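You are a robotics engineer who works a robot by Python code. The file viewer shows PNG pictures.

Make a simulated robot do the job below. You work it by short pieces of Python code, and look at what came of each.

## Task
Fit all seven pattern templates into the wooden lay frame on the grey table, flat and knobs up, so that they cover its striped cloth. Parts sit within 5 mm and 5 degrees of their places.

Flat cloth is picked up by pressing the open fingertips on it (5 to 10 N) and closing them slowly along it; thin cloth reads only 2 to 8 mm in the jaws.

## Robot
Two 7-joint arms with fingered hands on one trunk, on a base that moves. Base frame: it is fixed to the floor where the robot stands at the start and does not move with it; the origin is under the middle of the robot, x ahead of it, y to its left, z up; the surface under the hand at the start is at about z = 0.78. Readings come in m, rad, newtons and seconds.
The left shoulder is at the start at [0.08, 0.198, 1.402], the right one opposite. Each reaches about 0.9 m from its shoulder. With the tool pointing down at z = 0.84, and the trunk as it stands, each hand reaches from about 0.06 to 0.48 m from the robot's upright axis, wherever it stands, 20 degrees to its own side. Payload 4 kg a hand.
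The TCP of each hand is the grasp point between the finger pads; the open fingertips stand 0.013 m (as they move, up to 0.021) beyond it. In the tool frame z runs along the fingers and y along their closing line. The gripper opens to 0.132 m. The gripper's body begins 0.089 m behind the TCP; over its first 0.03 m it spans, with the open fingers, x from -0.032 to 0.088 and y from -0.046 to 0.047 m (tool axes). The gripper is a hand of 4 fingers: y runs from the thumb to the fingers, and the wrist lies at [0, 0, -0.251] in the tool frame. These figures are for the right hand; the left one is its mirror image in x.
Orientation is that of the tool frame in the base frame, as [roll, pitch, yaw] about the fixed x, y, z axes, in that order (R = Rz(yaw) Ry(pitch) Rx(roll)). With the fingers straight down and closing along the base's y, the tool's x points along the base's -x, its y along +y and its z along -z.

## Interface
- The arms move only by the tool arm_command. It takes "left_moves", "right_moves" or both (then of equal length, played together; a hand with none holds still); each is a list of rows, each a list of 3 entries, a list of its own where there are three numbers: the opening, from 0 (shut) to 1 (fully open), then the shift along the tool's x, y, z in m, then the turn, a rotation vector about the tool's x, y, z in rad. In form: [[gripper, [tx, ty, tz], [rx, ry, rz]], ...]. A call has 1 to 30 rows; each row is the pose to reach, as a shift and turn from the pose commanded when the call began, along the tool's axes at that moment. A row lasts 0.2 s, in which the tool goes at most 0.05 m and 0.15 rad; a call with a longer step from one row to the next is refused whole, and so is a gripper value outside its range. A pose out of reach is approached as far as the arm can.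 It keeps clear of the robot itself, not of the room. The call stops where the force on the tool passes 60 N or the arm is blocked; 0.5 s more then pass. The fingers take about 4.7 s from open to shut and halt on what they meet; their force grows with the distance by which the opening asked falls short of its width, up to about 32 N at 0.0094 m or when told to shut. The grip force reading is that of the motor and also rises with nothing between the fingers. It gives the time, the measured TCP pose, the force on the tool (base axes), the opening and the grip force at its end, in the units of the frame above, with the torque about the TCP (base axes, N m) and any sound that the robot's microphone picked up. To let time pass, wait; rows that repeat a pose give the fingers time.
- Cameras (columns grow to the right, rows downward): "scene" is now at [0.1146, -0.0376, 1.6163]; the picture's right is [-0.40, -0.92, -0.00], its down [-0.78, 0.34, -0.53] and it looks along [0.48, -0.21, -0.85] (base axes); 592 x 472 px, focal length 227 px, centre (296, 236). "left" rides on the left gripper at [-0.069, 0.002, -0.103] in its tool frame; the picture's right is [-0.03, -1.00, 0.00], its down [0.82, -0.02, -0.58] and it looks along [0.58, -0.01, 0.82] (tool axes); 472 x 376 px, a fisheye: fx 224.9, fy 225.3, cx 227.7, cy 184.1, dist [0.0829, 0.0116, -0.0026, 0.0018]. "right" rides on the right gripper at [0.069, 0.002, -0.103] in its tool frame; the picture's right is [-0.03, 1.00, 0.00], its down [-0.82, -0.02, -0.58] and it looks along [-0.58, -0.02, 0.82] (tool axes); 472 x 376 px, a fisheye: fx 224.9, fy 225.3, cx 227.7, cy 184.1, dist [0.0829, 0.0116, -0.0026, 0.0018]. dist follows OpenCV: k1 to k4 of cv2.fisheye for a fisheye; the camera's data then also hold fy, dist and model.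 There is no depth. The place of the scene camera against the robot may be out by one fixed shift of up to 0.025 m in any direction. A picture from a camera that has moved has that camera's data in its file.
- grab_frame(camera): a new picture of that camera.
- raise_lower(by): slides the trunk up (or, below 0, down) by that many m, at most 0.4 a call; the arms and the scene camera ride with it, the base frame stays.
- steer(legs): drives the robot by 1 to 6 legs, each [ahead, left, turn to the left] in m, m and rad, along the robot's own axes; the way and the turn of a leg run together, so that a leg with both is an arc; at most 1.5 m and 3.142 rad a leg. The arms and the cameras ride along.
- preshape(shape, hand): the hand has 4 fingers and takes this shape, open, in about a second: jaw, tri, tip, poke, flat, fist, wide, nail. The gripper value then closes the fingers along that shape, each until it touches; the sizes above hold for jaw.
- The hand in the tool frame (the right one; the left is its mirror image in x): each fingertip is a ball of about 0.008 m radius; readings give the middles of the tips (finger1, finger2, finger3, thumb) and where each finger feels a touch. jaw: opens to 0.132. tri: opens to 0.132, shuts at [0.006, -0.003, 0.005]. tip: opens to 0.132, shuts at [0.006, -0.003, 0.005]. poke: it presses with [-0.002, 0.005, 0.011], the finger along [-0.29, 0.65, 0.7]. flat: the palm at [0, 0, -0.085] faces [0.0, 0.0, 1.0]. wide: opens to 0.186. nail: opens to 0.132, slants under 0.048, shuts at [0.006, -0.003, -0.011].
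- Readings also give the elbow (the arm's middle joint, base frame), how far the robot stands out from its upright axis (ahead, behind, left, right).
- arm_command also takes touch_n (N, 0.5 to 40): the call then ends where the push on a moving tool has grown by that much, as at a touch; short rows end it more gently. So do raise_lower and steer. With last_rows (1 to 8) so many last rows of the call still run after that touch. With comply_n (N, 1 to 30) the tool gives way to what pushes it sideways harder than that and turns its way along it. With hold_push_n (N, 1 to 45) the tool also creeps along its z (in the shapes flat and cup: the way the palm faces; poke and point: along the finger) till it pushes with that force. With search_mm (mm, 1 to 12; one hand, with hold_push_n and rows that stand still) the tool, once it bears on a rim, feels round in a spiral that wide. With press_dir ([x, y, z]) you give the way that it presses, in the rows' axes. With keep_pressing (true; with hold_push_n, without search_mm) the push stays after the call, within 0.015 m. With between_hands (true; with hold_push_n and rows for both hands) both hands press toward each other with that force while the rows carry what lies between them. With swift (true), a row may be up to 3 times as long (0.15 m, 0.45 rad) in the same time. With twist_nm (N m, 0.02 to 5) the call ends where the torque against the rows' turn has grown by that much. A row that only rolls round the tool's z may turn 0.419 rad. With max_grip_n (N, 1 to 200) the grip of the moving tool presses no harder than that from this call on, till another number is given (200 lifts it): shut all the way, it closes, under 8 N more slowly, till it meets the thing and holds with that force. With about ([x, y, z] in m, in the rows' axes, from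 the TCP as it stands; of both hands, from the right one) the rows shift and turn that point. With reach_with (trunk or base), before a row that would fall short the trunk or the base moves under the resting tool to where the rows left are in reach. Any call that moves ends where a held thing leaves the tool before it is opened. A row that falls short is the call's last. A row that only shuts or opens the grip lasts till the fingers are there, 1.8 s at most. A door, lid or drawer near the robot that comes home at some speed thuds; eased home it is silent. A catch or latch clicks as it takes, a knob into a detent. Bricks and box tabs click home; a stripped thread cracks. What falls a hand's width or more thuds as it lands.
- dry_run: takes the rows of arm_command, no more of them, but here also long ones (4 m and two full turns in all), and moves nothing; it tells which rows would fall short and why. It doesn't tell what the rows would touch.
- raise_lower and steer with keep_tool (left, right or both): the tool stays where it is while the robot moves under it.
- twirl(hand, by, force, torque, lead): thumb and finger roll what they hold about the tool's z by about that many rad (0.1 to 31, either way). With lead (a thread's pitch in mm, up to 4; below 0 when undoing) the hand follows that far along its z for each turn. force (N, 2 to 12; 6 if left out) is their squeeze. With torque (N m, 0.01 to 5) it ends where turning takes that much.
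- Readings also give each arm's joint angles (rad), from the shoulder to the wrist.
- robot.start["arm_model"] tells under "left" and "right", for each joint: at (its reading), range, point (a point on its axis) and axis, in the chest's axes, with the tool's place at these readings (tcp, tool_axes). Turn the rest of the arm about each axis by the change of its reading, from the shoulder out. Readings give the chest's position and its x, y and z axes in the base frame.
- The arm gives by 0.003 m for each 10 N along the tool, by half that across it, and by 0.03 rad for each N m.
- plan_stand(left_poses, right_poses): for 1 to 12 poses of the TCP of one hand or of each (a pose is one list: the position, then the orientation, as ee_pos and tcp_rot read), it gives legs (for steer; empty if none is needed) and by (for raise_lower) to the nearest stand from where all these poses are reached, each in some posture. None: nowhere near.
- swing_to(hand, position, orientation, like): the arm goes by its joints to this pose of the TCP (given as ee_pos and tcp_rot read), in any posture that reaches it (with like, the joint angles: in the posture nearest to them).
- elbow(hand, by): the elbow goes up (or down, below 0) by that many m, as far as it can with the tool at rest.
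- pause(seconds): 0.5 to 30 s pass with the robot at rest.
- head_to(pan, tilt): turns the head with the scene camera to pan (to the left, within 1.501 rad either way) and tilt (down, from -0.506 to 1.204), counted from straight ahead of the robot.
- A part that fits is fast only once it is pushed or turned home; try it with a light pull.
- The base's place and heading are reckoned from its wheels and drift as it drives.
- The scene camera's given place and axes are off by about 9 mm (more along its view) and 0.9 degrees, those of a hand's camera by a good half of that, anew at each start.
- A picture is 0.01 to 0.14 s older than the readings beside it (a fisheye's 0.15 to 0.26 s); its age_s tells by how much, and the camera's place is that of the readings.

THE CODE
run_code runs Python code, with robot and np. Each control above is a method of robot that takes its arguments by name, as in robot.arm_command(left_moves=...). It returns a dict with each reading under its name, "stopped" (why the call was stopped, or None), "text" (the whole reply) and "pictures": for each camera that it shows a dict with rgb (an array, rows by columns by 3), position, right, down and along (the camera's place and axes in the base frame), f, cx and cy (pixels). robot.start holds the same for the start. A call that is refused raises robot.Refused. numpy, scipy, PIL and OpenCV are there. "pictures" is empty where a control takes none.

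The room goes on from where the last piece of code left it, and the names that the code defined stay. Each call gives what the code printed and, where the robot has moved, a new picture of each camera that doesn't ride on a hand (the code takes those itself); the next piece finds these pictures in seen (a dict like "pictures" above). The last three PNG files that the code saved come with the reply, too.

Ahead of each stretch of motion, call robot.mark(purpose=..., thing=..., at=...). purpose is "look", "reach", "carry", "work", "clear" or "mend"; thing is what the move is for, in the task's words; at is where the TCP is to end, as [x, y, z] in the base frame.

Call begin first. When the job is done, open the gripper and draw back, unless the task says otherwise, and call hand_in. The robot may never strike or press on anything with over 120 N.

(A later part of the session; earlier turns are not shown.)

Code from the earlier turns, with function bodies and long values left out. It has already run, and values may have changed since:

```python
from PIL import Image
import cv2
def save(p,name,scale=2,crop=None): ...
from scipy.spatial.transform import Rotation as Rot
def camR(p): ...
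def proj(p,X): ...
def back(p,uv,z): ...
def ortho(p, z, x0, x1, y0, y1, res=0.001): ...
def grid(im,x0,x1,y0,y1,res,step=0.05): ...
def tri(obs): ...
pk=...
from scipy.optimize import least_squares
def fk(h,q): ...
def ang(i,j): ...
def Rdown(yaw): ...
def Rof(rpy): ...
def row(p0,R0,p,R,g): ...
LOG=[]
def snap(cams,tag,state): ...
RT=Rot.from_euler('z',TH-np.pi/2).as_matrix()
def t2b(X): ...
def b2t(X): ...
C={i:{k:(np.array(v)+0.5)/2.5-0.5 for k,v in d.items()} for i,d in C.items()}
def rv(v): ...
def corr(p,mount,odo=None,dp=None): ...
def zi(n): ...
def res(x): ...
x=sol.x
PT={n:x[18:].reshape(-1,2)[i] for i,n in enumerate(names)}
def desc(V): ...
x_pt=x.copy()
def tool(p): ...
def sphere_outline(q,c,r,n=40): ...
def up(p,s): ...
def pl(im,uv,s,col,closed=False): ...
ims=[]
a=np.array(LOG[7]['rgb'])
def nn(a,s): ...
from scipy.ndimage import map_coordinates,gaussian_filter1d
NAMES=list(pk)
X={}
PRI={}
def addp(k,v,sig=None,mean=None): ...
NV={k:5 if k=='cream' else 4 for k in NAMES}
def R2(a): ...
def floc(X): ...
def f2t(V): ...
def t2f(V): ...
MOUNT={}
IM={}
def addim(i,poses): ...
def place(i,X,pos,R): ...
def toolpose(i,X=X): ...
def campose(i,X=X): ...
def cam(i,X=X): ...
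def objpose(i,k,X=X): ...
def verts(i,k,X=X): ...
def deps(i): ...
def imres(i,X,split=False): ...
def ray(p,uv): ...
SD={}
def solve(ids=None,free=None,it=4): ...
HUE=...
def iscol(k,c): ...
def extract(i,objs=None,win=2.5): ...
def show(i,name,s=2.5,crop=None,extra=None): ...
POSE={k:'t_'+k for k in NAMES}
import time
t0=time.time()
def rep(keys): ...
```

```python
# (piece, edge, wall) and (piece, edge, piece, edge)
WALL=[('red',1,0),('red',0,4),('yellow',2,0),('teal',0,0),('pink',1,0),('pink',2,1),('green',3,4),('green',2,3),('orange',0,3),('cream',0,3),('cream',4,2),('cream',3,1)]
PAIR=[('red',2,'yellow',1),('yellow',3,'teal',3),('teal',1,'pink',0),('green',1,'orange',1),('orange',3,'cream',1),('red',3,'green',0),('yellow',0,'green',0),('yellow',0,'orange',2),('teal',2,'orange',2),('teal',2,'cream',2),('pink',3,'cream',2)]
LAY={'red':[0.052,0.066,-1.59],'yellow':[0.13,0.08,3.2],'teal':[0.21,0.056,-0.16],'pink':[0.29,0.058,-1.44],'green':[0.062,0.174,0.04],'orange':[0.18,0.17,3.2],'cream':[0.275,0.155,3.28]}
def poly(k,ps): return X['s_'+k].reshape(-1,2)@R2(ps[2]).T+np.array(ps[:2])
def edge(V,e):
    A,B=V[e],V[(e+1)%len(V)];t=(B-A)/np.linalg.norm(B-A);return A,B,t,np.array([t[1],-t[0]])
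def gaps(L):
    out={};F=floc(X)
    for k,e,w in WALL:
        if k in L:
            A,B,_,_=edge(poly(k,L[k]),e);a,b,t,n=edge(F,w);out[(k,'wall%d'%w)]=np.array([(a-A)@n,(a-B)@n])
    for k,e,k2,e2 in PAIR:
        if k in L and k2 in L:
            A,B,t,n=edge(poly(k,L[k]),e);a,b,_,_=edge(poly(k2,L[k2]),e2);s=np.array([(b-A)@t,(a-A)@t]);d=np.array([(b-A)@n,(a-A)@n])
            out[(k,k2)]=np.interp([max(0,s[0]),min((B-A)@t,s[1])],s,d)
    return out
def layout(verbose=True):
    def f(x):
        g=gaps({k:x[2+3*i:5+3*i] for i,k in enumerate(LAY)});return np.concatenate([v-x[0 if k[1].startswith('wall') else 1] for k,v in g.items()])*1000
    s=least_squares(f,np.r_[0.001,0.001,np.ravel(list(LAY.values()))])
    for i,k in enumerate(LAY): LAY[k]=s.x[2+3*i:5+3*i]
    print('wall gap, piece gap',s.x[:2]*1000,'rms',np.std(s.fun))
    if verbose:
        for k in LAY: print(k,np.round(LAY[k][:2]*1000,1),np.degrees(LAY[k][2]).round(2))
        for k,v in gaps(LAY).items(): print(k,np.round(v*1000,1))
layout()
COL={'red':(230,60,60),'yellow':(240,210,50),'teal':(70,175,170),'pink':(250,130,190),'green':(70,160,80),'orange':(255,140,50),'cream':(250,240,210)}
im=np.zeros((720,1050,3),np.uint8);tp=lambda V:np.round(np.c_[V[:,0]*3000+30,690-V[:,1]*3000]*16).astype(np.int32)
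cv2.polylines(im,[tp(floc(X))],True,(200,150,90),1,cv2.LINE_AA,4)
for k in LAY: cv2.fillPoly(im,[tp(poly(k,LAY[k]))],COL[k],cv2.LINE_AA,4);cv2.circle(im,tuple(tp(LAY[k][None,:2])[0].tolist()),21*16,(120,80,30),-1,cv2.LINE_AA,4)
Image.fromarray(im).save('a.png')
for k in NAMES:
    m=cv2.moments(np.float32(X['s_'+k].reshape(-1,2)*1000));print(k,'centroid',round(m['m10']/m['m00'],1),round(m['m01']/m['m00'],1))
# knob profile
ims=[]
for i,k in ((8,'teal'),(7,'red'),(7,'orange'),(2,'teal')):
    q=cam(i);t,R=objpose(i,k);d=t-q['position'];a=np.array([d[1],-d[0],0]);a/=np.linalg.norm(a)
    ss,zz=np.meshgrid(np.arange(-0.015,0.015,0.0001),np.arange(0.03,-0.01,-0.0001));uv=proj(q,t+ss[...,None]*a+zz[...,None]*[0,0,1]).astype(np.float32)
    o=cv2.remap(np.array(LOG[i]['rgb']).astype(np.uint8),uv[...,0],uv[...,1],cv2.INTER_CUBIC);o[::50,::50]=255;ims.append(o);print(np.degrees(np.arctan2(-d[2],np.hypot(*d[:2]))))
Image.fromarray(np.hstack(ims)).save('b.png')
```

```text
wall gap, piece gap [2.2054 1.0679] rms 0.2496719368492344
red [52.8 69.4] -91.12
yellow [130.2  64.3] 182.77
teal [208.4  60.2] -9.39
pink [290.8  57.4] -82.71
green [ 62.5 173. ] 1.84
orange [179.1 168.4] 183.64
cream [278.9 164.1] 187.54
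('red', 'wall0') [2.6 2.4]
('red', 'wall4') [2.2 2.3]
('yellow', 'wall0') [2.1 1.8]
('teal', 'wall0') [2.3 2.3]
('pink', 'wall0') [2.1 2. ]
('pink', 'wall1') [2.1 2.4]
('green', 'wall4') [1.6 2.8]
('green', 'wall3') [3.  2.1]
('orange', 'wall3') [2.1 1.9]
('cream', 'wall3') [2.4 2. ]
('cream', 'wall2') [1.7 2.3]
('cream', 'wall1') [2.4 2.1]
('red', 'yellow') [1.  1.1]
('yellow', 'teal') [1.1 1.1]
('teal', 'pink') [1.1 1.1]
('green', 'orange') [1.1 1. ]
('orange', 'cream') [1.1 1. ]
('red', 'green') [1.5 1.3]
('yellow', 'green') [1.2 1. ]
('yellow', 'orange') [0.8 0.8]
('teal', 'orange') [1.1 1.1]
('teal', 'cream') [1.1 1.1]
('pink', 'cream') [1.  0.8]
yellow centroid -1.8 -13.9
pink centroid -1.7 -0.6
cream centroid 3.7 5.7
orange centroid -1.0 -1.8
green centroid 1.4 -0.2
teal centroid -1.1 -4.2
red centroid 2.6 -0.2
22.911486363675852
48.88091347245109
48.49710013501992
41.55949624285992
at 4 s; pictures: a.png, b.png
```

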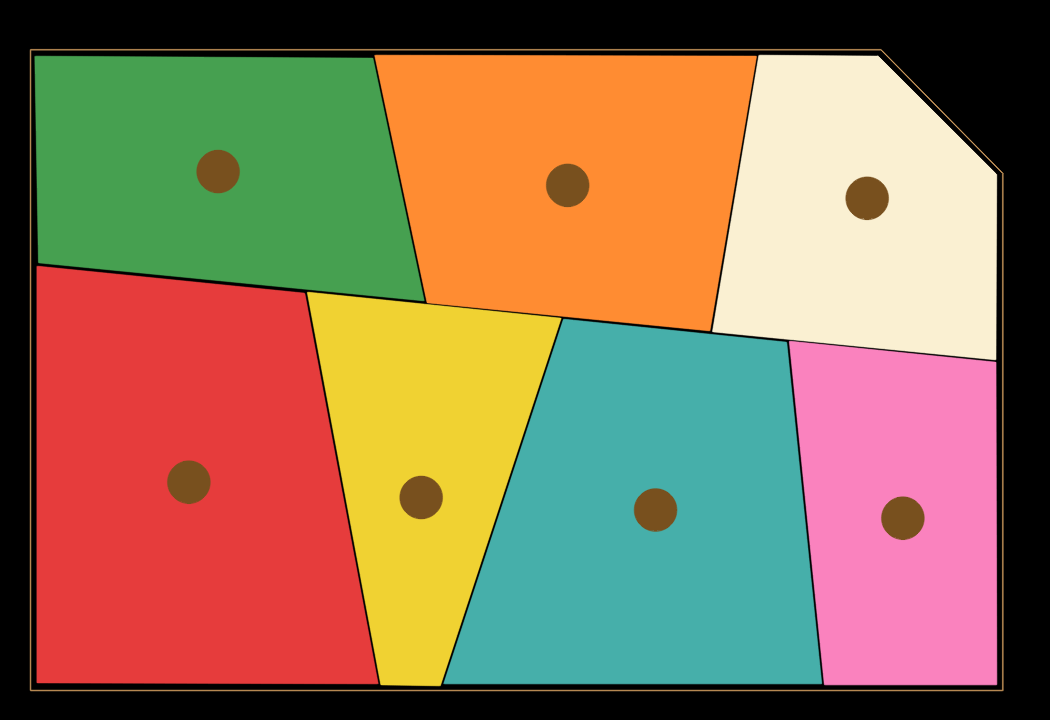

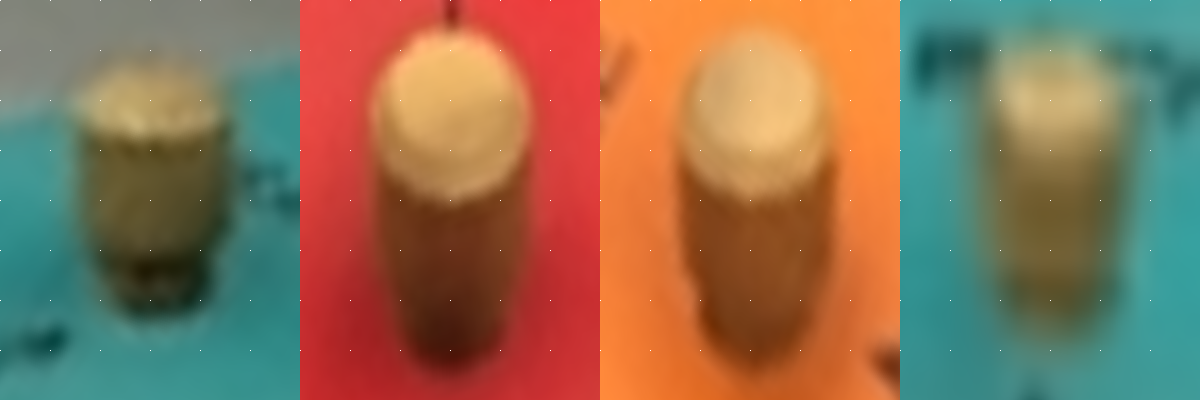

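```python
robot.mark(purpose='reach',thing='teal BACK template',at=[float(v) for v in t2b([*X['t_teal'][:2],0.803])])
S=robot.preshape(shape='tip',hand='left');print(S['text'])
print(b2t(S['left_ee_pos']))
```

```text
time_s: 5.3
left_ee_pos: [0.6121, -0.4469, 0.8984]
left_tcp_rot: [3.14, -0.001, 2.86]
left_contact_force: [0.2, 0.0, -0.3]
left_wrist_torque: [0.0, 0.02, 0.0]
left_grip_width: 0.132
left_grip_force: 0.0
left_shape: tip
left_fingertips: [[-0.0178, 0.074, 0.0048], [0.0176, 0.0742, 0.0045], [0.0186, -0.0737, 0.005], [-0.018, -0.0743, 0.0045]]
left_joint angles: [-0.583, 0.714, -0.073, 1.41, 1.88, 2.826, -2.25]
left_elbow: [0.4255, -0.2274, 1.0426]
right_ee_pos: [0.3278, -0.7468, 0.8655]
right_tcp_rot: [3.141, -0.002, 2.859]
right_contact_force: [0.2, 0.1, 0.0]
right_wrist_torque: [0.0, -0.01, -0.04]
right_grip_width: 0.1318
right_grip_force: 0.0
right_shape: jaw
right_fingertips: [[0.0184, 0.0738, 0.0051], [-0.0177, 0.0739, 0.0049], [-0.0179, -0.0736, 0.0045], [0.0181, -0.074, 0.0048]]
right_joint angles: [0.808, -0.328, 0.97, 1.403, 1.902, 2.801, -0.476]
right_elbow: [0.1933, -0.4936, 1.0103]
trunk travel left (down, up): [-0.692, 0.148]
robot x, y, heading: [0.1372, -0.2099, -0.278]
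stands out: [0.616, 0.275, 0.29, 0.544]
chest position: [0.1393, -0.2133, 1.2832]
chest axes: [[0.9603, -0.2788, -0.002], [0.2788, 0.9603, 0.0015], [0.0016, -0.002, 1.0]]
head pan, tilt: [-0.408, 1.016]
[0.2618 0.7112 0.8984]
at 5 s; pictures: scene
```

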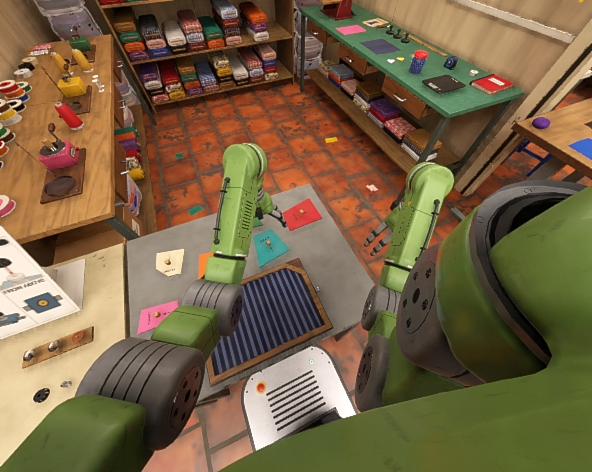

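```python
RD=np.array([[0,-1,0],[-1,0,0],[0,0,-1.]])
def Rpsi(psi): return rv([0,0,psi])@RD
def psi_of(R): M=R@RD.T;return np.arctan2(M[1,0]-M[0,1],M[0,0]+M[1,1])
CMD={}
for h,i in (('left',7),('right',8)):
    t,R=toolpose(i);ps=psi_of(R);CMD[h]=dict(p=t.copy(),psi=ps,tilt=Rot.from_matrix(Rpsi(ps).T@R).as_rotvec(),g=1.0);print(CMD[h])
def cmdR(c): return Rpsi(c['psi'])@rv(c['tilt'])
def rounded(pts,r=0.03):
    pts=[np.array(p,float) for p in pts];out=[pts[0]]
    for a,b,c in zip(pts[:-2],pts[1:-1],pts[2:]):
        la,lc=np.linalg.norm(a-b),np.linalg.norm(c-b);A=b+(a-b)*min(r/la,0.5);Cc=b+(c-b)*min(r/lc,0.5)
        out+=[(1-t)**2*A+2*t*(1-t)*b+t*t*Cc for t in np.linspace(0,1,9)]
    return np.array(out+[pts[-1]])
def ramp(n,k=2):
    v=np.minimum(np.minimum(np.arange(1,n+1),np.arange(n,0,-1))/(k+1.),1);return np.cumsum(v)/v.sum()
def plan(h,pts,psi=None,g=None,step=0.035,n=None,tilt=None,turn=(0,0),gdelay=0):
    c=CMD[h];path=rounded([c['p']]+list(pts));L=np.r_[0,np.cumsum(np.linalg.norm(np.diff(path,axis=0),axis=1))];L[-1]+=1e-9
    psi=c['psi'] if psi is None else psi;g=c['g'] if g is None else g;tilt=c['tilt'] if tilt is None else np.array(tilt,float)
    s=np.linspace(0,L[-1],400);fr=np.clip((s-turn[0])/(L[-1]-turn[0]-turn[1]),0,1)
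    cost=np.r_[0,np.cumsum(np.maximum(np.diff(s)/step,np.abs(np.diff(fr)*(psi-c['psi']))/0.145))]
    n=max(n or 0,int(np.ceil(cost[-1]))+2);u=np.interp(ramp(n)*cost[-1],cost,s);R0=cmdR(c);rows=[]
    for j,si in enumerate(u):
        f=np.interp(si,s,fr);p=np.array([np.interp(si,L,path[:,a]) for a in range(3)])
        rows.append(row(c['p'],R0,p,Rpsi(c['psi']+f*(psi-c['psi']))@rv(c['tilt']+f*(tilt-c['tilt'])),g if j>=gdelay else c['g']))
    return rows,dict(p=np.array(pts[-1],float),psi=psi,tilt=tilt,g=g)
def brief(h):
    R=RT.T@Rof(S[h+'_tcp_rot']);print('t',S['time_s'],'stopped',S['stopped'],'| pos',b2t(S[h+'_ee_pos']),'cmd',CMD[h]['p'],'psi',round(psi_of(R),4),round(CMD[h]['psi'],4),'zaxis',R[:2,2],'\n  F',S[h+'_contact_force'],'T',S[h+'_wrist_torque'],'w',S[h+'_grip_width'],'gf',S[h+'_grip_force'],'q',S[h+'_joint angles'],'chest z',S['chest position'][2],'\n  tips',S[h+'_fingertips'],{k:v for k,v in S.items() if k not in robot.start})
def go(h,pts,psi=None,g=None,step=0.035,n=None,tilt=None,turn=(0,0),gdelay=0,check=True,**kw):
    global S
    rows,new=plan(h,pts,psi,g,step,n,tilt,turn,gdelay);assert len(rows)<=30,len(rows)
    if check:
        d=robot.dry_run(**{h+'_moves':rows})['text']
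        if not d.startswith('every row is in reach'): raise RuntimeError(d)
    S=robot.arm_command(**{h+'_moves':rows},**kw);CMD[h]=new
    if S['stopped']: CMD[h]['p']=b2t(S[h+'_ee_pos'])
    brief(h)
def mark(purpose,thing,p): robot.mark(purpose=purpose,thing=thing,at=[round(float(v),4) for v in t2b(p)])
LABEL={'teal':'teal BACK template','pink':'pink POCKET template','yellow':'yellow GORE template','cream':'cream FACING template','orange':'orange YOKE template','green':'green template','red':'red FRONT template'}
kn=np.array([*X['t_teal'][:2],0.835])
go('left',[kn-Rpsi(0)@[-0.015,0,0]],psi=0,g=0.27,n=14,tilt=[0,0,0])
print(S['pictures'].keys())
time.sleep(0.6)
P=snap(['left'],'teal hover',S);save(P['left'],'l.png',2.5)
```

```text
{'p': array([0.2635, 0.7116, 0.9005]), 'psi': np.float64(-0.0042111638718500604), 'tilt': array([-0.0011, -0.0006, -0.    ]), 'g': 1.0}
{'p': array([0.6284, 0.5205, 0.8646]), 'psi': np.float64(-0.0054116878886870026), 'tilt': array([-0.0016,  0.0006, -0.    ]), 'g': 1.0}
t 9.2 stopped None | pos [0.2744 0.6914 0.8349] cmd [0.276  0.6925 0.835 ] psi -0.0036 0 zaxis [-0.0016 -0.001 ] 
  F [0.3, 0.3, 0.6] T [0.02, -0.04, -0.01] w 0.0358 gf 0.0 q [-0.623, 0.667, -0.159, 1.395, 2.197, 2.445, -1.89] chest z 1.2832 
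  tips [[-0.0181, 0.0252, 0.0046], [0.0178, 0.0254, 0.0051], [0.018, -0.0252, 0.0051], [-0.0185, -0.0259, 0.005]] {"left joints allow a turn about the tool's z of": [1.047, -4.887]}
dict_keys([])
at 9 s; pictures: scene, l.png
```

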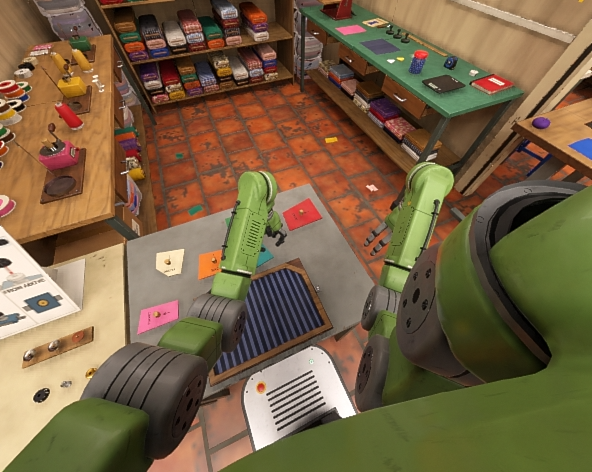

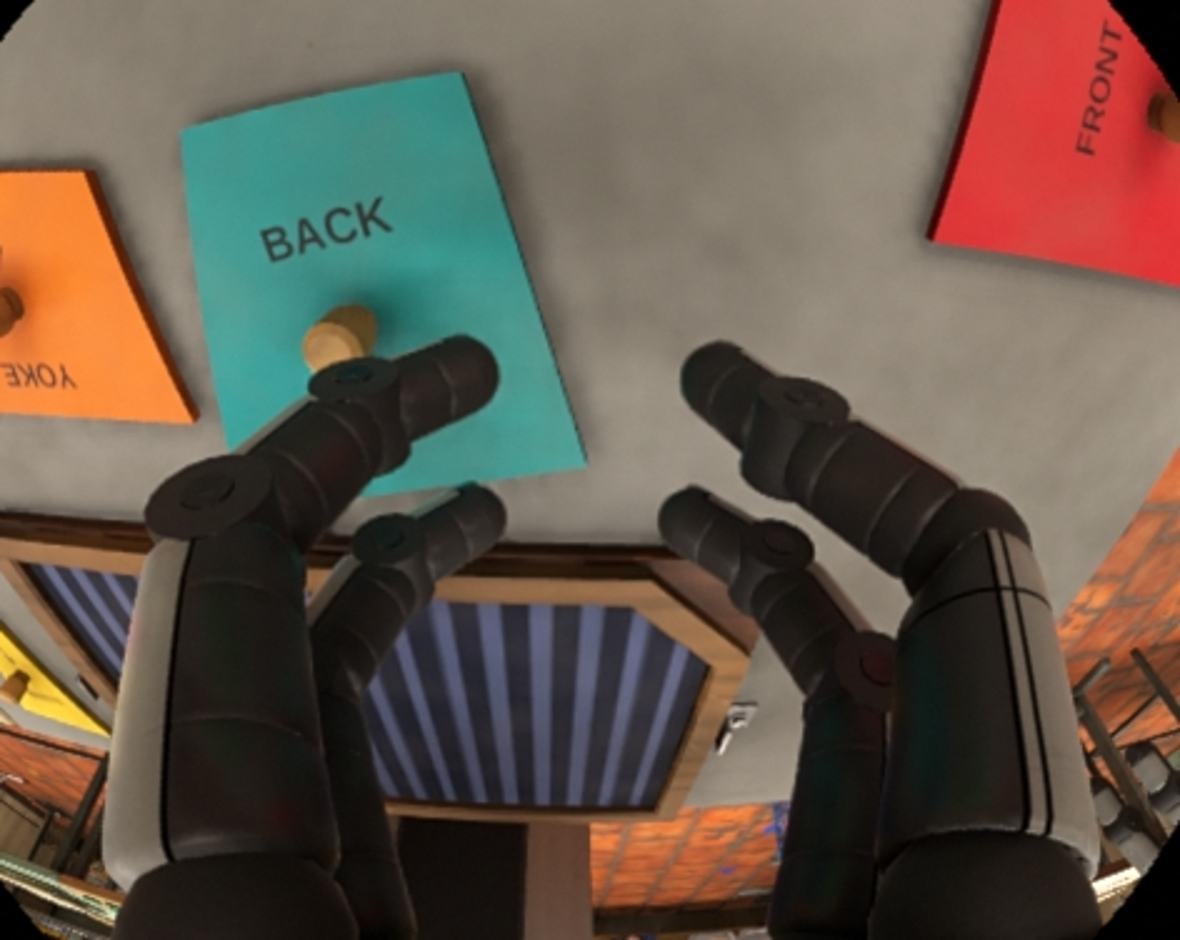

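```python
print(S['text'])
p=P['left'];print(b2t(p['position']),b2t(p['along']),p['age_s'])
P=snap(['left','scene','right'],'teal hover2',S);p=P['left'];print(b2t(p['position']),b2t(p['along']),p['age_s'])
t,R,pts=fk('left',S['left_joint angles']);Rc=np.array(S['chest axes']).T;print(b2t(Rc@t+S['chest position']),RT.T@Rc@R)
save(P['left'],'l.png',2.5);save(P['scene'],'s.png',5,(150,150,370,350));save(P['right'],'r.png',2.5)
```

```text
time_s: 9.2
left_ee_pos: [0.5896, -0.4536, 0.8349]
left_tcp_rot: [3.14, -0.001, 2.86]
left_contact_force: [0.3, 0.3, 0.6]
left_wrist_torque: [0.02, -0.04, -0.01]
left_grip_width: 0.0358
left_grip_force: 0.0
left_shape: tip
left_fingertips: [[-0.0181, 0.0252, 0.0046], [0.0178, 0.0254, 0.0051], [0.018, -0.0252, 0.0051], [-0.0185, -0.0259, 0.005]]
left_joint angles: [-0.623, 0.667, -0.159, 1.395, 2.197, 2.445, -1.89]
left_elbow: [0.4013, -0.2132, 1.0197]
right_ee_pos: [0.3277, -0.7468, 0.8653]
right_tcp_rot: [3.141, -0.002, 2.859]
right_contact_force: [0.3, 1.0, -0.9]
right_wrist_torque: [0.02, 0.01, 0.0]
right_grip_width: 0.1318
right_grip_force: 0.0
right_shape: jaw
right_fingertips: [[0.0184, 0.0738, 0.0051], [-0.0177, 0.0739, 0.0049], [-0.0179, -0.0736, 0.0045], [0.0181, -0.074, 0.0048]]
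right_joint angles: [0.808, -0.328, 0.969, 1.403, 1.902, 2.801, -0.476]
right_elbow: [0.1933, -0.4936, 1.0103]
left joints allow a turn about the tool's z of: [1.047, -4.887]
trunk travel left (down, up): [-0.692, 0.148]
robot x, y, heading: [0.1372, -0.2099, -0.278]
stands out: [0.596, 0.275, 0.291, 0.544]
chest position: [0.1392, -0.2133, 1.2832]
chest axes: [[0.9603, -0.2788, -0.0019], [0.2788, 0.9603, 0.0015], [0.0015, -0.002, 1.0]]
head pan, tilt: [-0.408, 1.016]
[0.2735 0.7596 0.9378] [ 0.0092 -0.5792 -0.8151] 0.16
[0.2735 0.7596 0.9378] [ 0.0092 -0.5792 -0.8151] 0.16
[0.2712 0.6897 0.8364] [[-0.0033 -1.     -0.0006]
 [-1.      0.0033  0.0022]
 [-0.0023  0.0006 -1.    ]]
at 9 s; pictures: l.png, s.png, r.png
```

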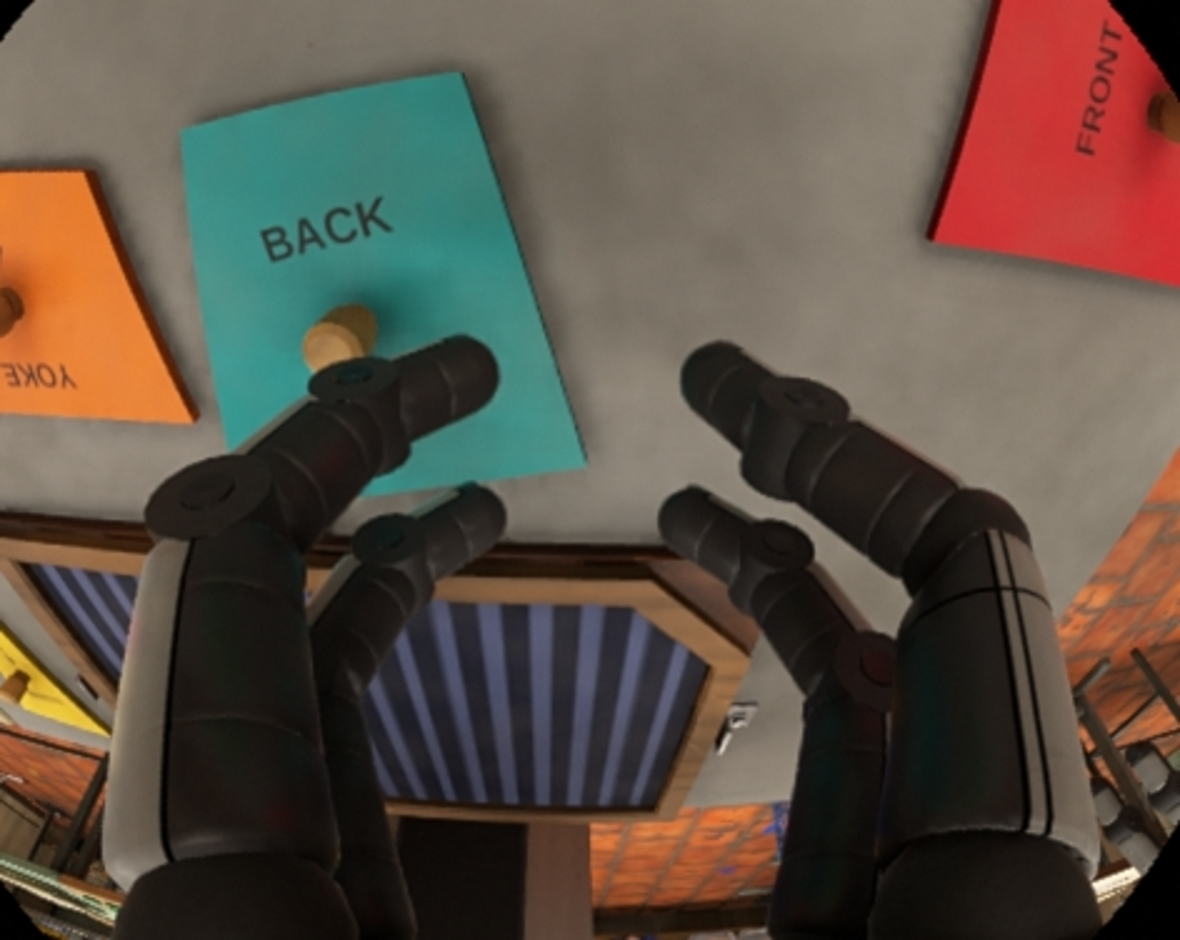

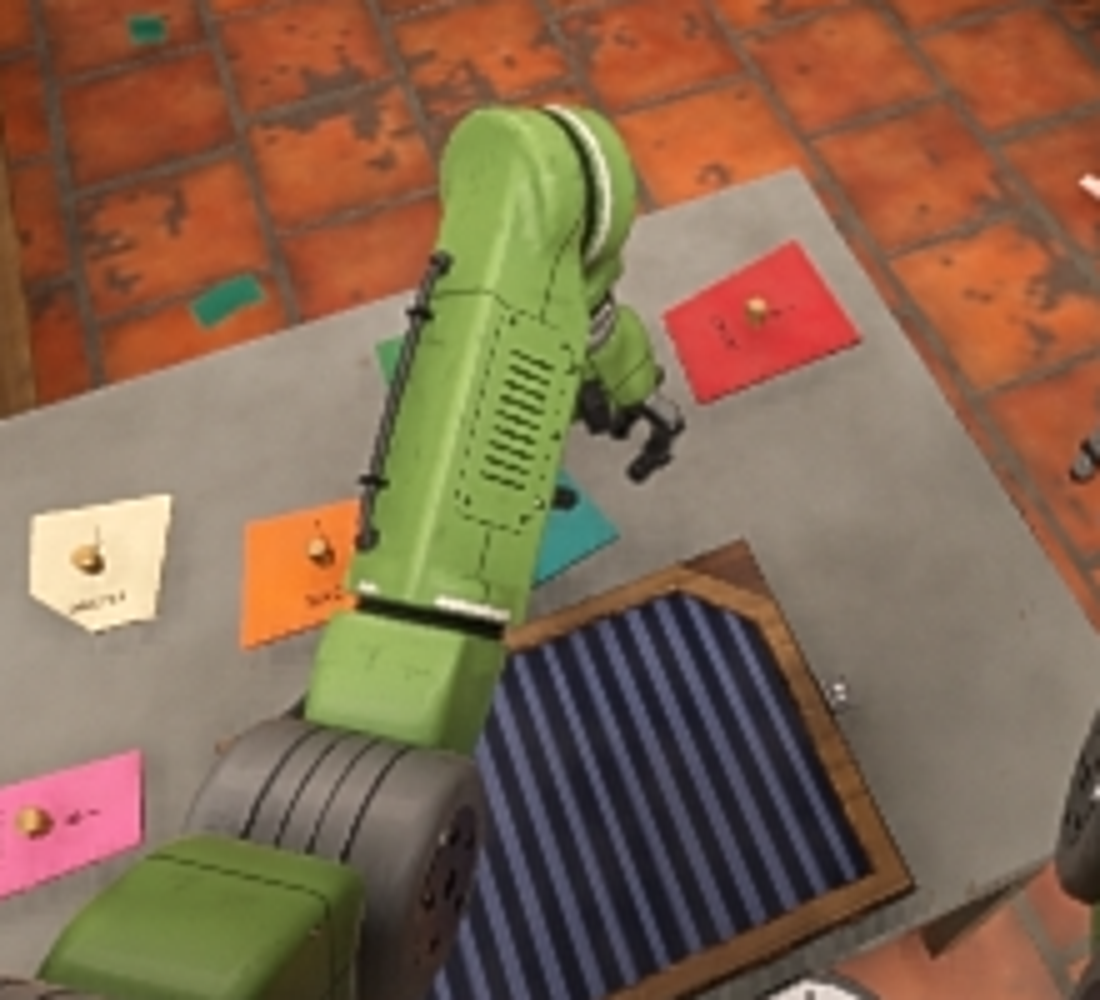

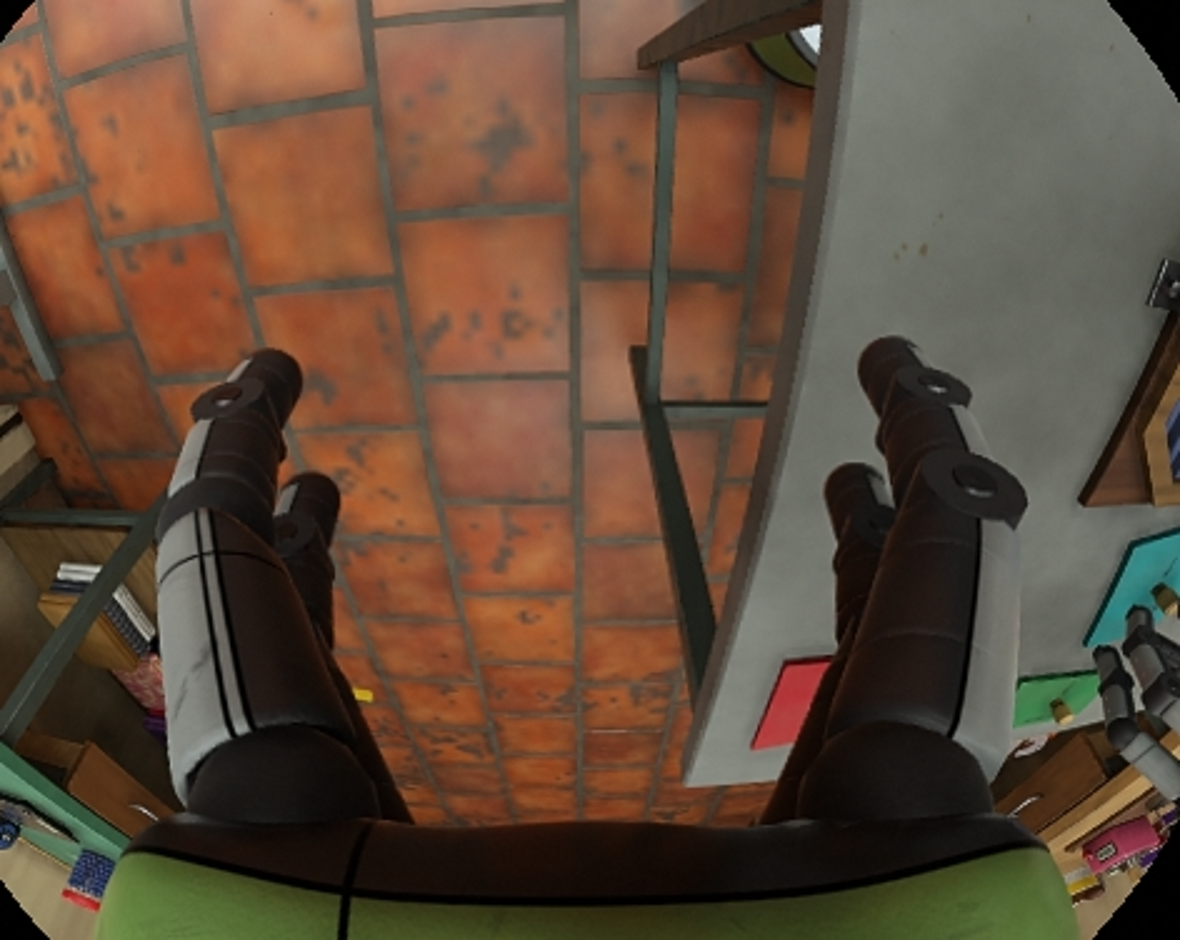

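```python
def fitpose(k,idx,pts):
    V=X['s_'+k].reshape(-1,2)[idx];a=V-V.mean(0);b=pts-pts.mean(0);th=np.arctan2(np.sum(a[:,0]*b[:,1]-a[:,1]*b[:,0]),np.sum(a*b));return np.r_[pts.mean(0)-R2(th)@V.mean(0),th]
POSE['teal']='t2_teal';i=P['left']['id'];addim(i,POSE)
addp('t2_teal',fitpose('teal',[3,2,1],back(cam(i),np.array([(181,130),(461,71),(586,467)])/2.5,X['zp'][0])[:,:2]))
def fitim(i,free=(),wins=(4,2.5,2)):
    for w in wins: extract(i,win=w);r=solve([i],['d_%d'%i]+list(free),it=5)
    print('fit',i,r,{k:(len(v),round(float(np.median(abs(v))),2)) for k,v in imres(i,X,True).items()},'d',np.round(X['d_%d'%i]*1000,1))
fitim(i,['t2_teal']);print(solve());rep(['t2_teal','m_left','zp','zr','frame','d_%d'%i]);print(toolpose(i))
show(i,'a.png')
t,R=toolpose(i);im=(255*(up(LOG[i],5)/255.)**0.6).astype(np.uint8)
for f in S['left_fingertips']: pl(im,sphere_outline(cam(i),t+R@np.array(f),0.008),5,(0,255,0))
Image.fromarray(im[550:1200,600:1700]).save('b.png')
```

```text
fit 10 (181, 0.265) {'F': (41, 1.2), 'orange': (32, 0.25), 'teal': (78, 0.1), 'red': (30, 0.13)} d [ 0.3 -0.2 -0.2  0.3 -3.6 -1.2]
(1149, 0.252)
t2_teal [211.77 702.78  17.82] +- [0.59 0.64 2.62]
m_left [-3.66 -4.81  8.77 -2.61  1.45  2.16] +- [0.41 0.36 0.49 2.06 2.17 1.76]
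zp [785.87] +- [0.54]
zr [793.42] +- [0.53]
frame [  8.56 388.84 -12.11 323.95 213.59  40.83  41.17] +- [0.93 1.04 2.25 0.55 0.41 0.46 0.46]
d_10 [ 0.28 -0.15 -0.22  0.36 -2.42 -1.1 ] +- [0.33 0.33 0.32 1.03 1.09 0.92]
(array([0.2744, 0.6908, 0.8345]), array([[-0.006 , -1.    , -0.0041],
       [-1.    ,  0.0059,  0.0009],
       [-0.0009,  0.0041, -1.    ]]))
at 9 s; pictures: a.png, b.png
```

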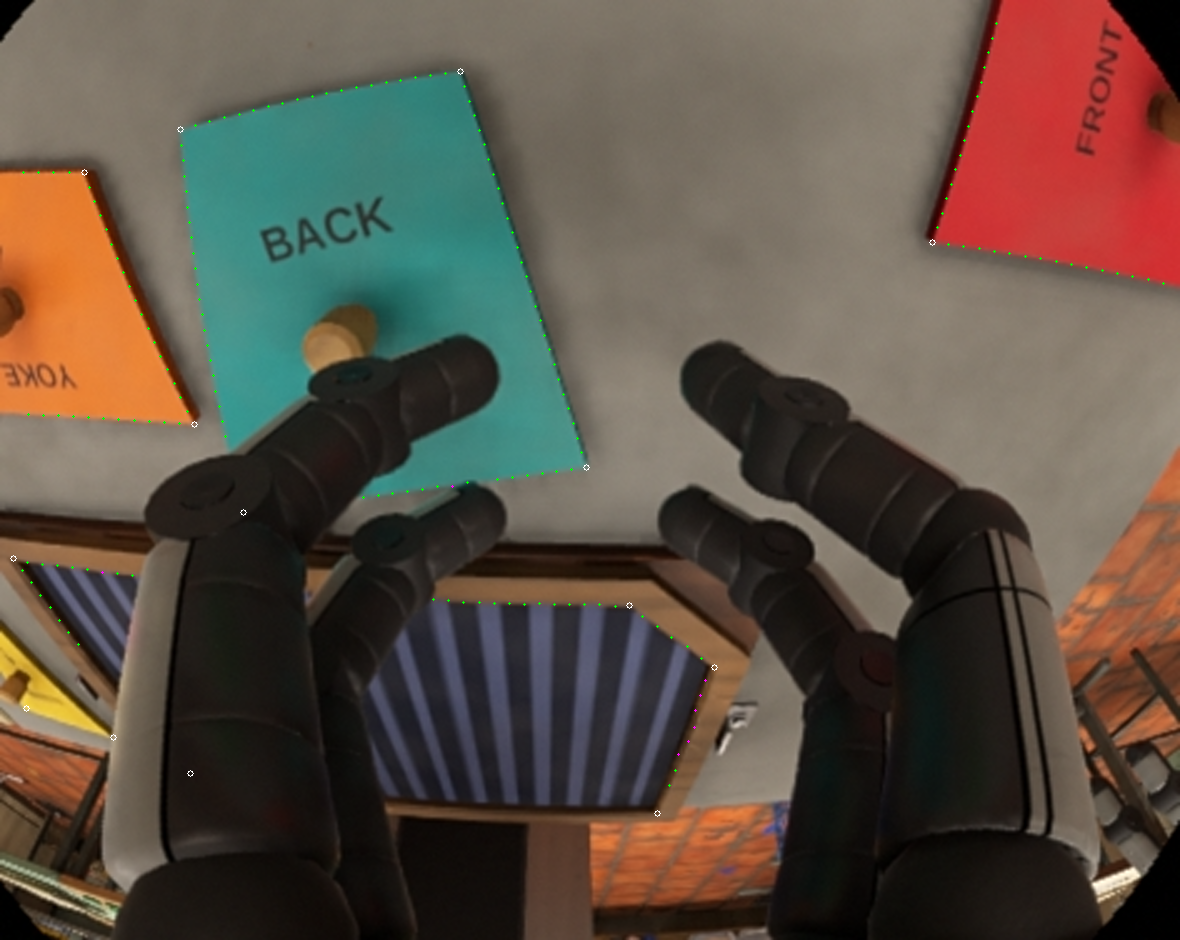

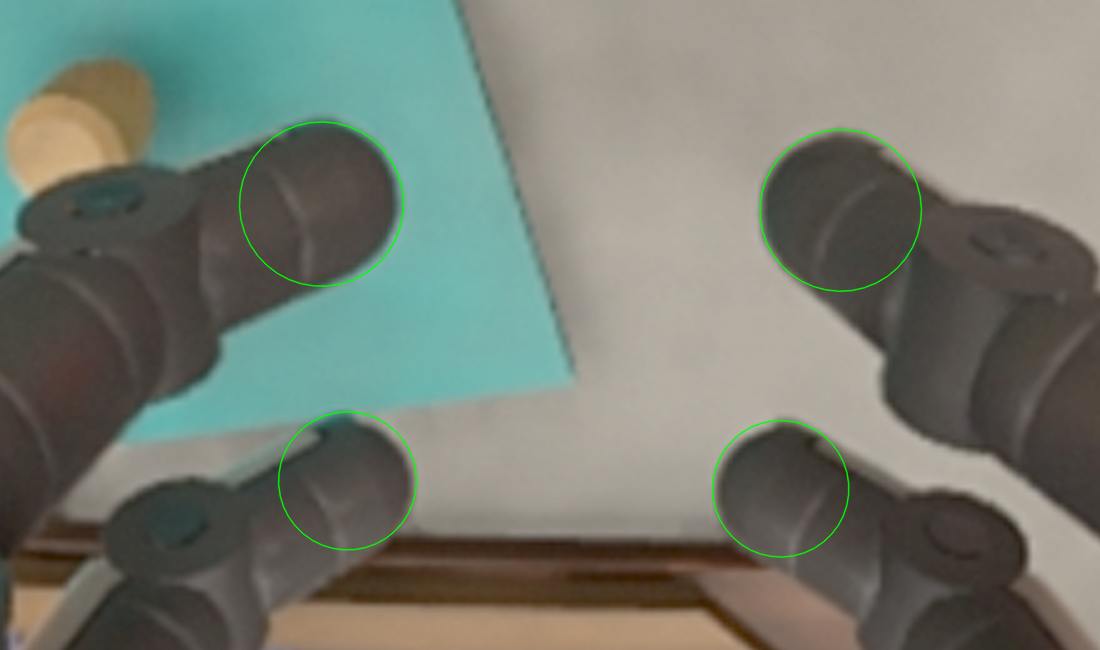

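```python
PIN={'left':np.array([-0.018,0,0]),'right':np.array([0.018,0,0])}
def sync(i):
    h=IM[i]['h'];t,R=toolpose(i);CMD[h]['p']=t.copy()
def look(h,tag,free=(),wins=(4,2.5,2),wait=0.5):
    time.sleep(wait);p=snap([h],tag,S)[h];i=p['id'];addim(i,POSE);fitim(i,free,wins);return i
def knob_in_tool(i,k):
    t,R=toolpose(i);o,Ro=objpose(i,k);return R.T@(o+Ro[:,2]*0.0128-t)
def grasp_pt(h,k,psi,dz=0): return np.array([*X[POSE[k]][:2],X['zp'][0]+0.0128+0.005+dz])-Rpsi(psi)@PIN[h]
sync(i);gp=grasp_pt('left','teal',0)
mark('reach',LABEL['teal'],gp)
go('left',[gp+[0,0,0.027],gp],g=0.23,step=0.018)
i=look('left','teal at');print(knob_in_tool(i,'teal'),toolpose(i)[0]);show(i,'a.png')
```

```text
t 11.1 stopped None | pos [0.2114 0.6851 0.8044] cmd [0.2118 0.6848 0.8037] psi -0.0036 0 zaxis [-0.0016 -0.003 ] 
  F [-0.1, -0.1, -0.4] T [0.02, 0.01, 0.01] w 0.0298 gf 0.1 q [-0.525, 0.513, -0.14, 1.524, 2.204, 2.436, -1.981] chest z 1.2832 
  tips [[-0.0174, 0.0222, 0.0048], [0.0172, 0.0234, 0.0053], [0.018, -0.0234, 0.0051], [-0.0182, -0.0231, 0.0048]] {"left joints allow a turn about the tool's z of": [1.047, -4.887]}
fit 13 (157, 0.44) {'F': (33, 0.56), 'orange': (45, 0.27), 'teal': (79, 0.25)} d [-0.7  0.6  0.4  1.1 -1.8  1.3]
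[-0.018  -0.0002  0.0058] [0.2115 0.6848 0.8044]
at 11 s; pictures: scene, a.png
```

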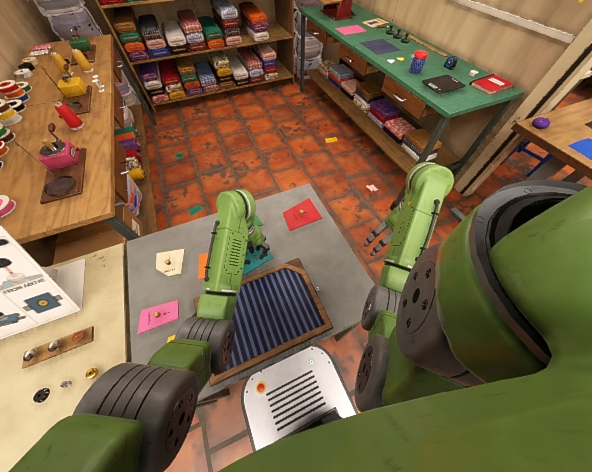

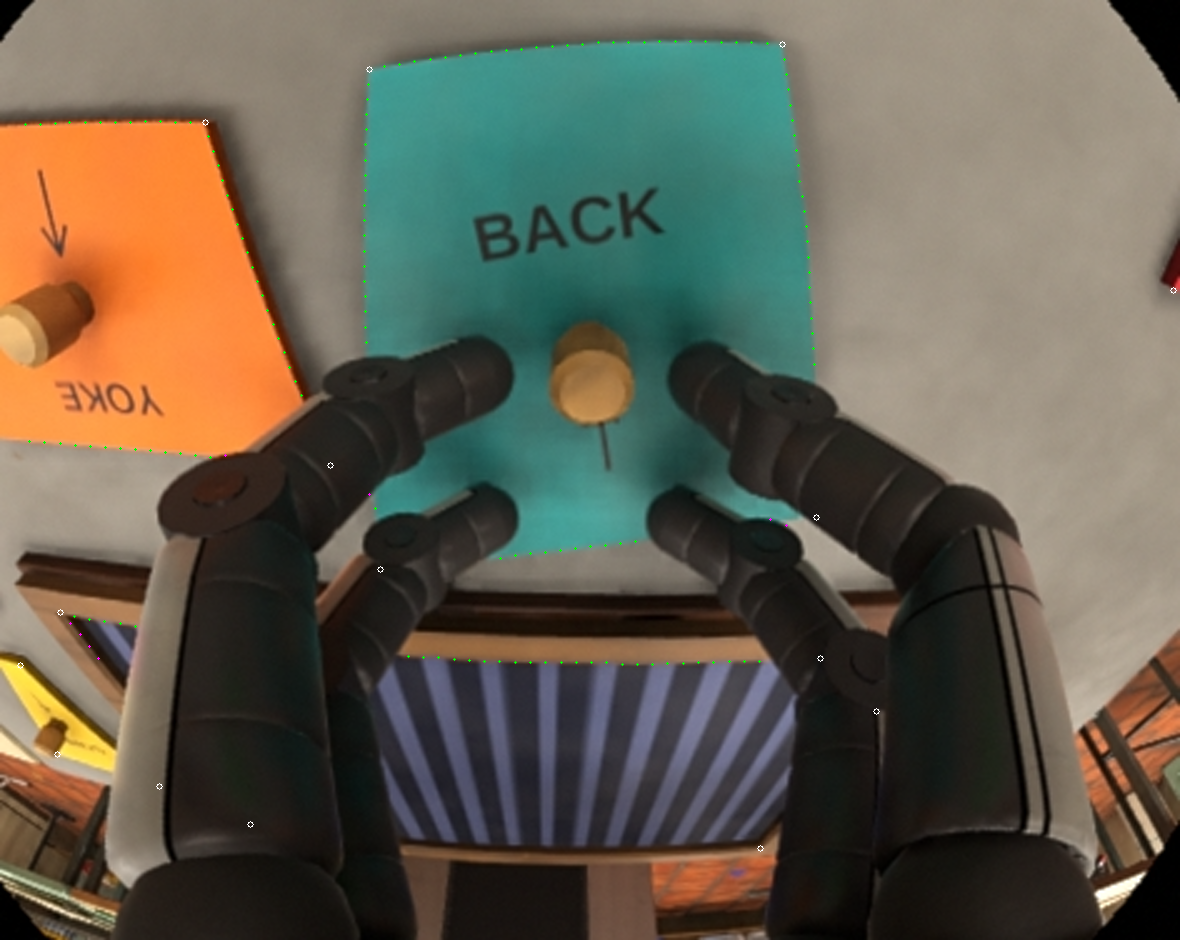

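```python
IM[i]['pts']=[('teal',(np.array((592,389))+.5)/2.5-.5)]
def grip(h,g,n=1,**kw):
    global S
    S=robot.arm_command(**{h+'_moves':[[g,[0,0,0],[0,0,0]]]*n},**kw);CMD[h]['g']=g;brief(h)
cnt=[0]
def newkey(kind,k): cnt[0]+=1;return '%s%d_%s'%(kind,cnt[0]+10,k)
def as_held(i,k):
    t,R=toolpose(i);o,Ro=objpose(i,k);M=np.diag([1,-1,-1.])@R.T@Ro;a=np.arctan2(M[1,0]-M[0,1],M[0,0]+M[1,1]);w=Rot.from_matrix(M@rv([0,0,-a])).as_rotvec()
    key=newkey('h',k);addp(key,np.r_[R.T@(o-t),w[:2],a],[0.003]*3+[0.05]*3);POSE[k]=key;return key
grip('left',0,max_grip_n=14)
key=as_held(i,'teal');print(X[key]*1000)
i=look('left','teal gripped',[key]);rep([key]);show(i,'a.png')
```

```text
t 12.7 stopped None | pos [0.2112 0.6855 0.8046] cmd [0.2118 0.6848 0.8037] psi -0.0036 0 zaxis [-0.0016 -0.001 ] 
  F [-0.5, 0.2, -0.2] T [0.01, 0.02, 0.0] w 0.0088 gf 13.9 q [-0.525, 0.513, -0.14, 1.524, 2.204, 2.436, -1.983] chest z 1.2832 
  tips [[-0.0184, 0.0132, 0.0044], [0.0182, 0.004, 0.0042], [0.0173, -0.0052, 0.0042], [-0.0181, -0.0127, 0.0046]] {'left_mean force': [0.11, -0.03, -0.01], 'left_touch': [[-0.0175, 0.0084, 0.0037], None, None, [-0.018, -0.0083, 0.0045]], 'right_mean force': [-0.14, 0.07, 0.15], "left joints allow a turn about the tool's z of": [1.047, -4.887]}
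[ -18.0189   -0.2785   18.5746    4.2503   -0.0363 1592.6646]
fit 14 (152, 0.267) {'F': (28, 0.68), 'orange': (48, 0.23), 'teal': (76, 0.12)} d [-1.2  0.9 -0.3  2.5 -0.5  1.6]
h11_teal [ -18.47    0.21   18.58   -0.42    5.46 1597.33] +- [0.04 0.1  0.13 5.37 3.23 1.27]
at 13 s; pictures: scene, a.png
```

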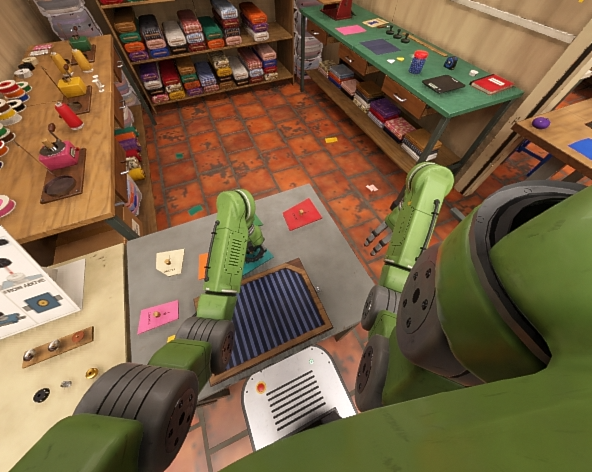

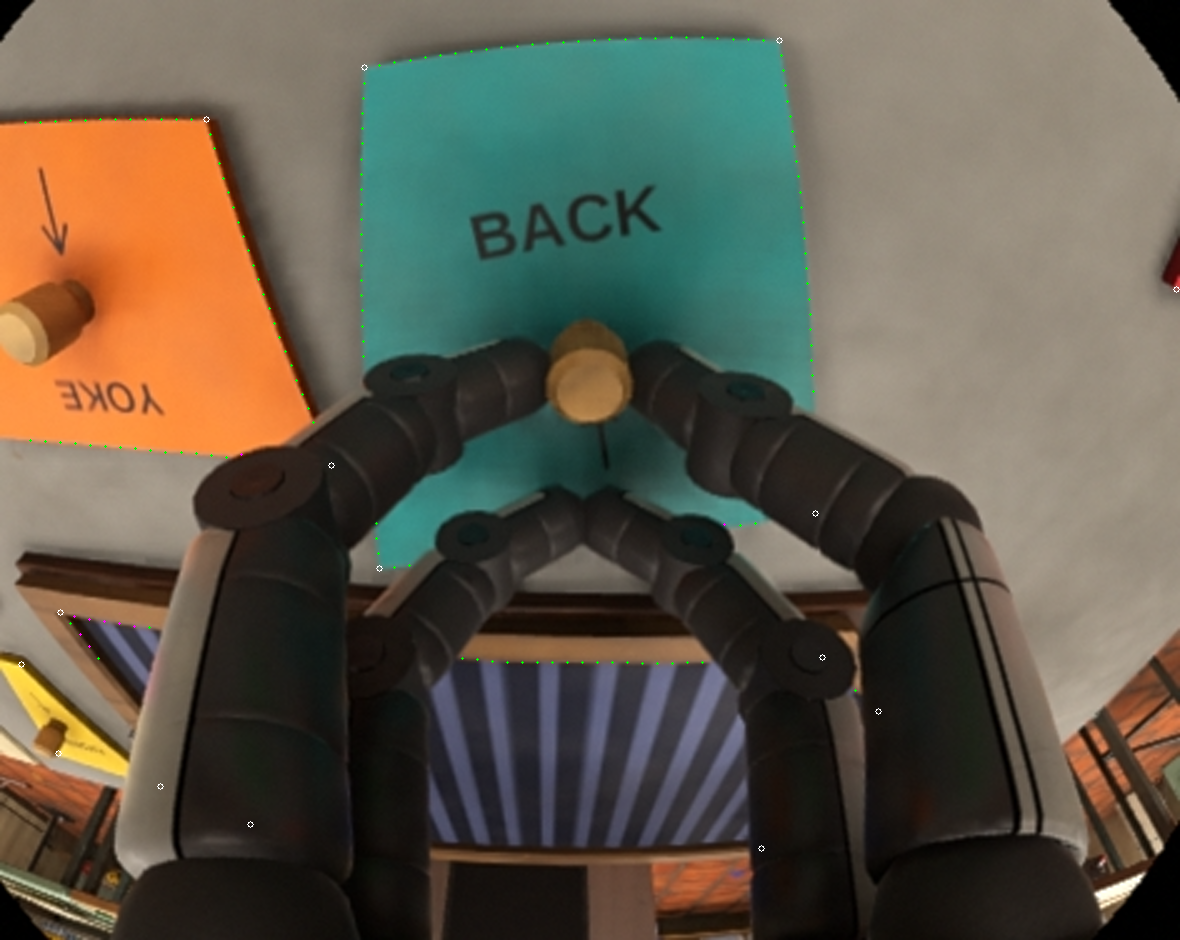

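```python
def target_tool(h,k,ps,ztop):
    # level tool pose that puts the held piece at frame pose ps
    v=X[POSE[k]];psi=ps[2]+X['frame'][2]-v[5]+np.pi/2;return psi,v
def place_pose(h,k,ps,ztop,near):
    psi,v=target_tool(h,k,ps,ztop);psi=near+(psi-near+np.pi)%(2*np.pi)-np.pi
    return np.r_[f2t(ps[:2]),ztop]-Rpsi(psi)@v[:3],psi
def fpose(i,k):
    o,Ro=objpose(i,k);return np.r_[t2f(o[:2]),np.arctan2(Ro[1,0]-Ro[0,1],Ro[0,0]+Ro[1,1])-X['frame'][2]]
def status(i,k):
    L={n:fpose(i,n) for n in NAMES if IM[i]['poses'][n][0] in 'fhg'};d=L[k]-TGT[k];d[2]=(d[2]+np.pi)%(2*np.pi)-np.pi
    print(k,'err mm',np.round(d[:2]*1000,2),'deg',np.degrees(d[2]).round(2),'corner z-rim',np.round((verts(i,k)[:,2]-X['zr'][0])*1000,1),{'-'.join(a):np.round(v*1000,1).tolist() for a,v in gaps(L).items() if k in a});return d
TGT={k:LAY[k].copy() for k in LAY};TGT['teal']=LAY['teal']+[0.0006,-0.0007,0]
sync(i);pp,psi=place_pose('left','teal',TGT['teal'],X['zr'][0]+0.014,0);print(pp,psi)
mark('carry',LABEL['teal'],pp-[0,0,0.016])
c=CMD['left']['p'];go('left',[[c[0],c[1],0.85],[pp[0],pp[1],0.85],pp],psi=psi,step=0.025,turn=(0.03,0.02))
ip=i;key=as_held(ip,'teal');i=look('left','teal over',[key]);rep([key]);status(i,'teal');show(i,'a.png')
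```

```text
[0.2147 0.4276 0.826 ] -0.20252891118400562
t 16.3 stopped None | pos [0.2158 0.4283 0.8273] cmd [0.2147 0.4276 0.826 ] psi -0.2006 -0.2025 zaxis [ 0.0008 -0.0042] 
  F [-0.2, 0.0, -0.8] T [-0.04, 0.01, 0.01] w 0.0083 gf 13.9 q [-0.995, -0.422, 0.642, 1.82, 1.92, 2.787, -1.998] chest z 1.2816 
  tips [[-0.0184, 0.0132, 0.0044], [0.0182, 0.004, 0.0042], [0.0173, -0.0052, 0.0042], [-0.0181, -0.0127, 0.0046]] {'left_touch': [[-0.0177, 0.0085, 0.0036], None, None, [-0.0182, -0.0083, 0.0048]], "left joints allow a turn about the tool's z of": [1.396, -5.061]}
fit 15 (118, 0.426) {'F': (46, 0.46), 'teal': (72, 0.18)} d [-2.9  0.5  0.2  0.   2.4  0.9]
h12_teal [ -18.53    0.26   17.84    3.39    8.14 1598.19] +- [0.04 0.1  0.11 5.39 2.84 1.22]
teal err mm [ 1.84 -2.21] deg 0.13 corner z-rim [16.  16.8 16.7 16.2] {'teal-wall0': [-0.9, -0.6]}
at 16 s; pictures: scene, a.png
```

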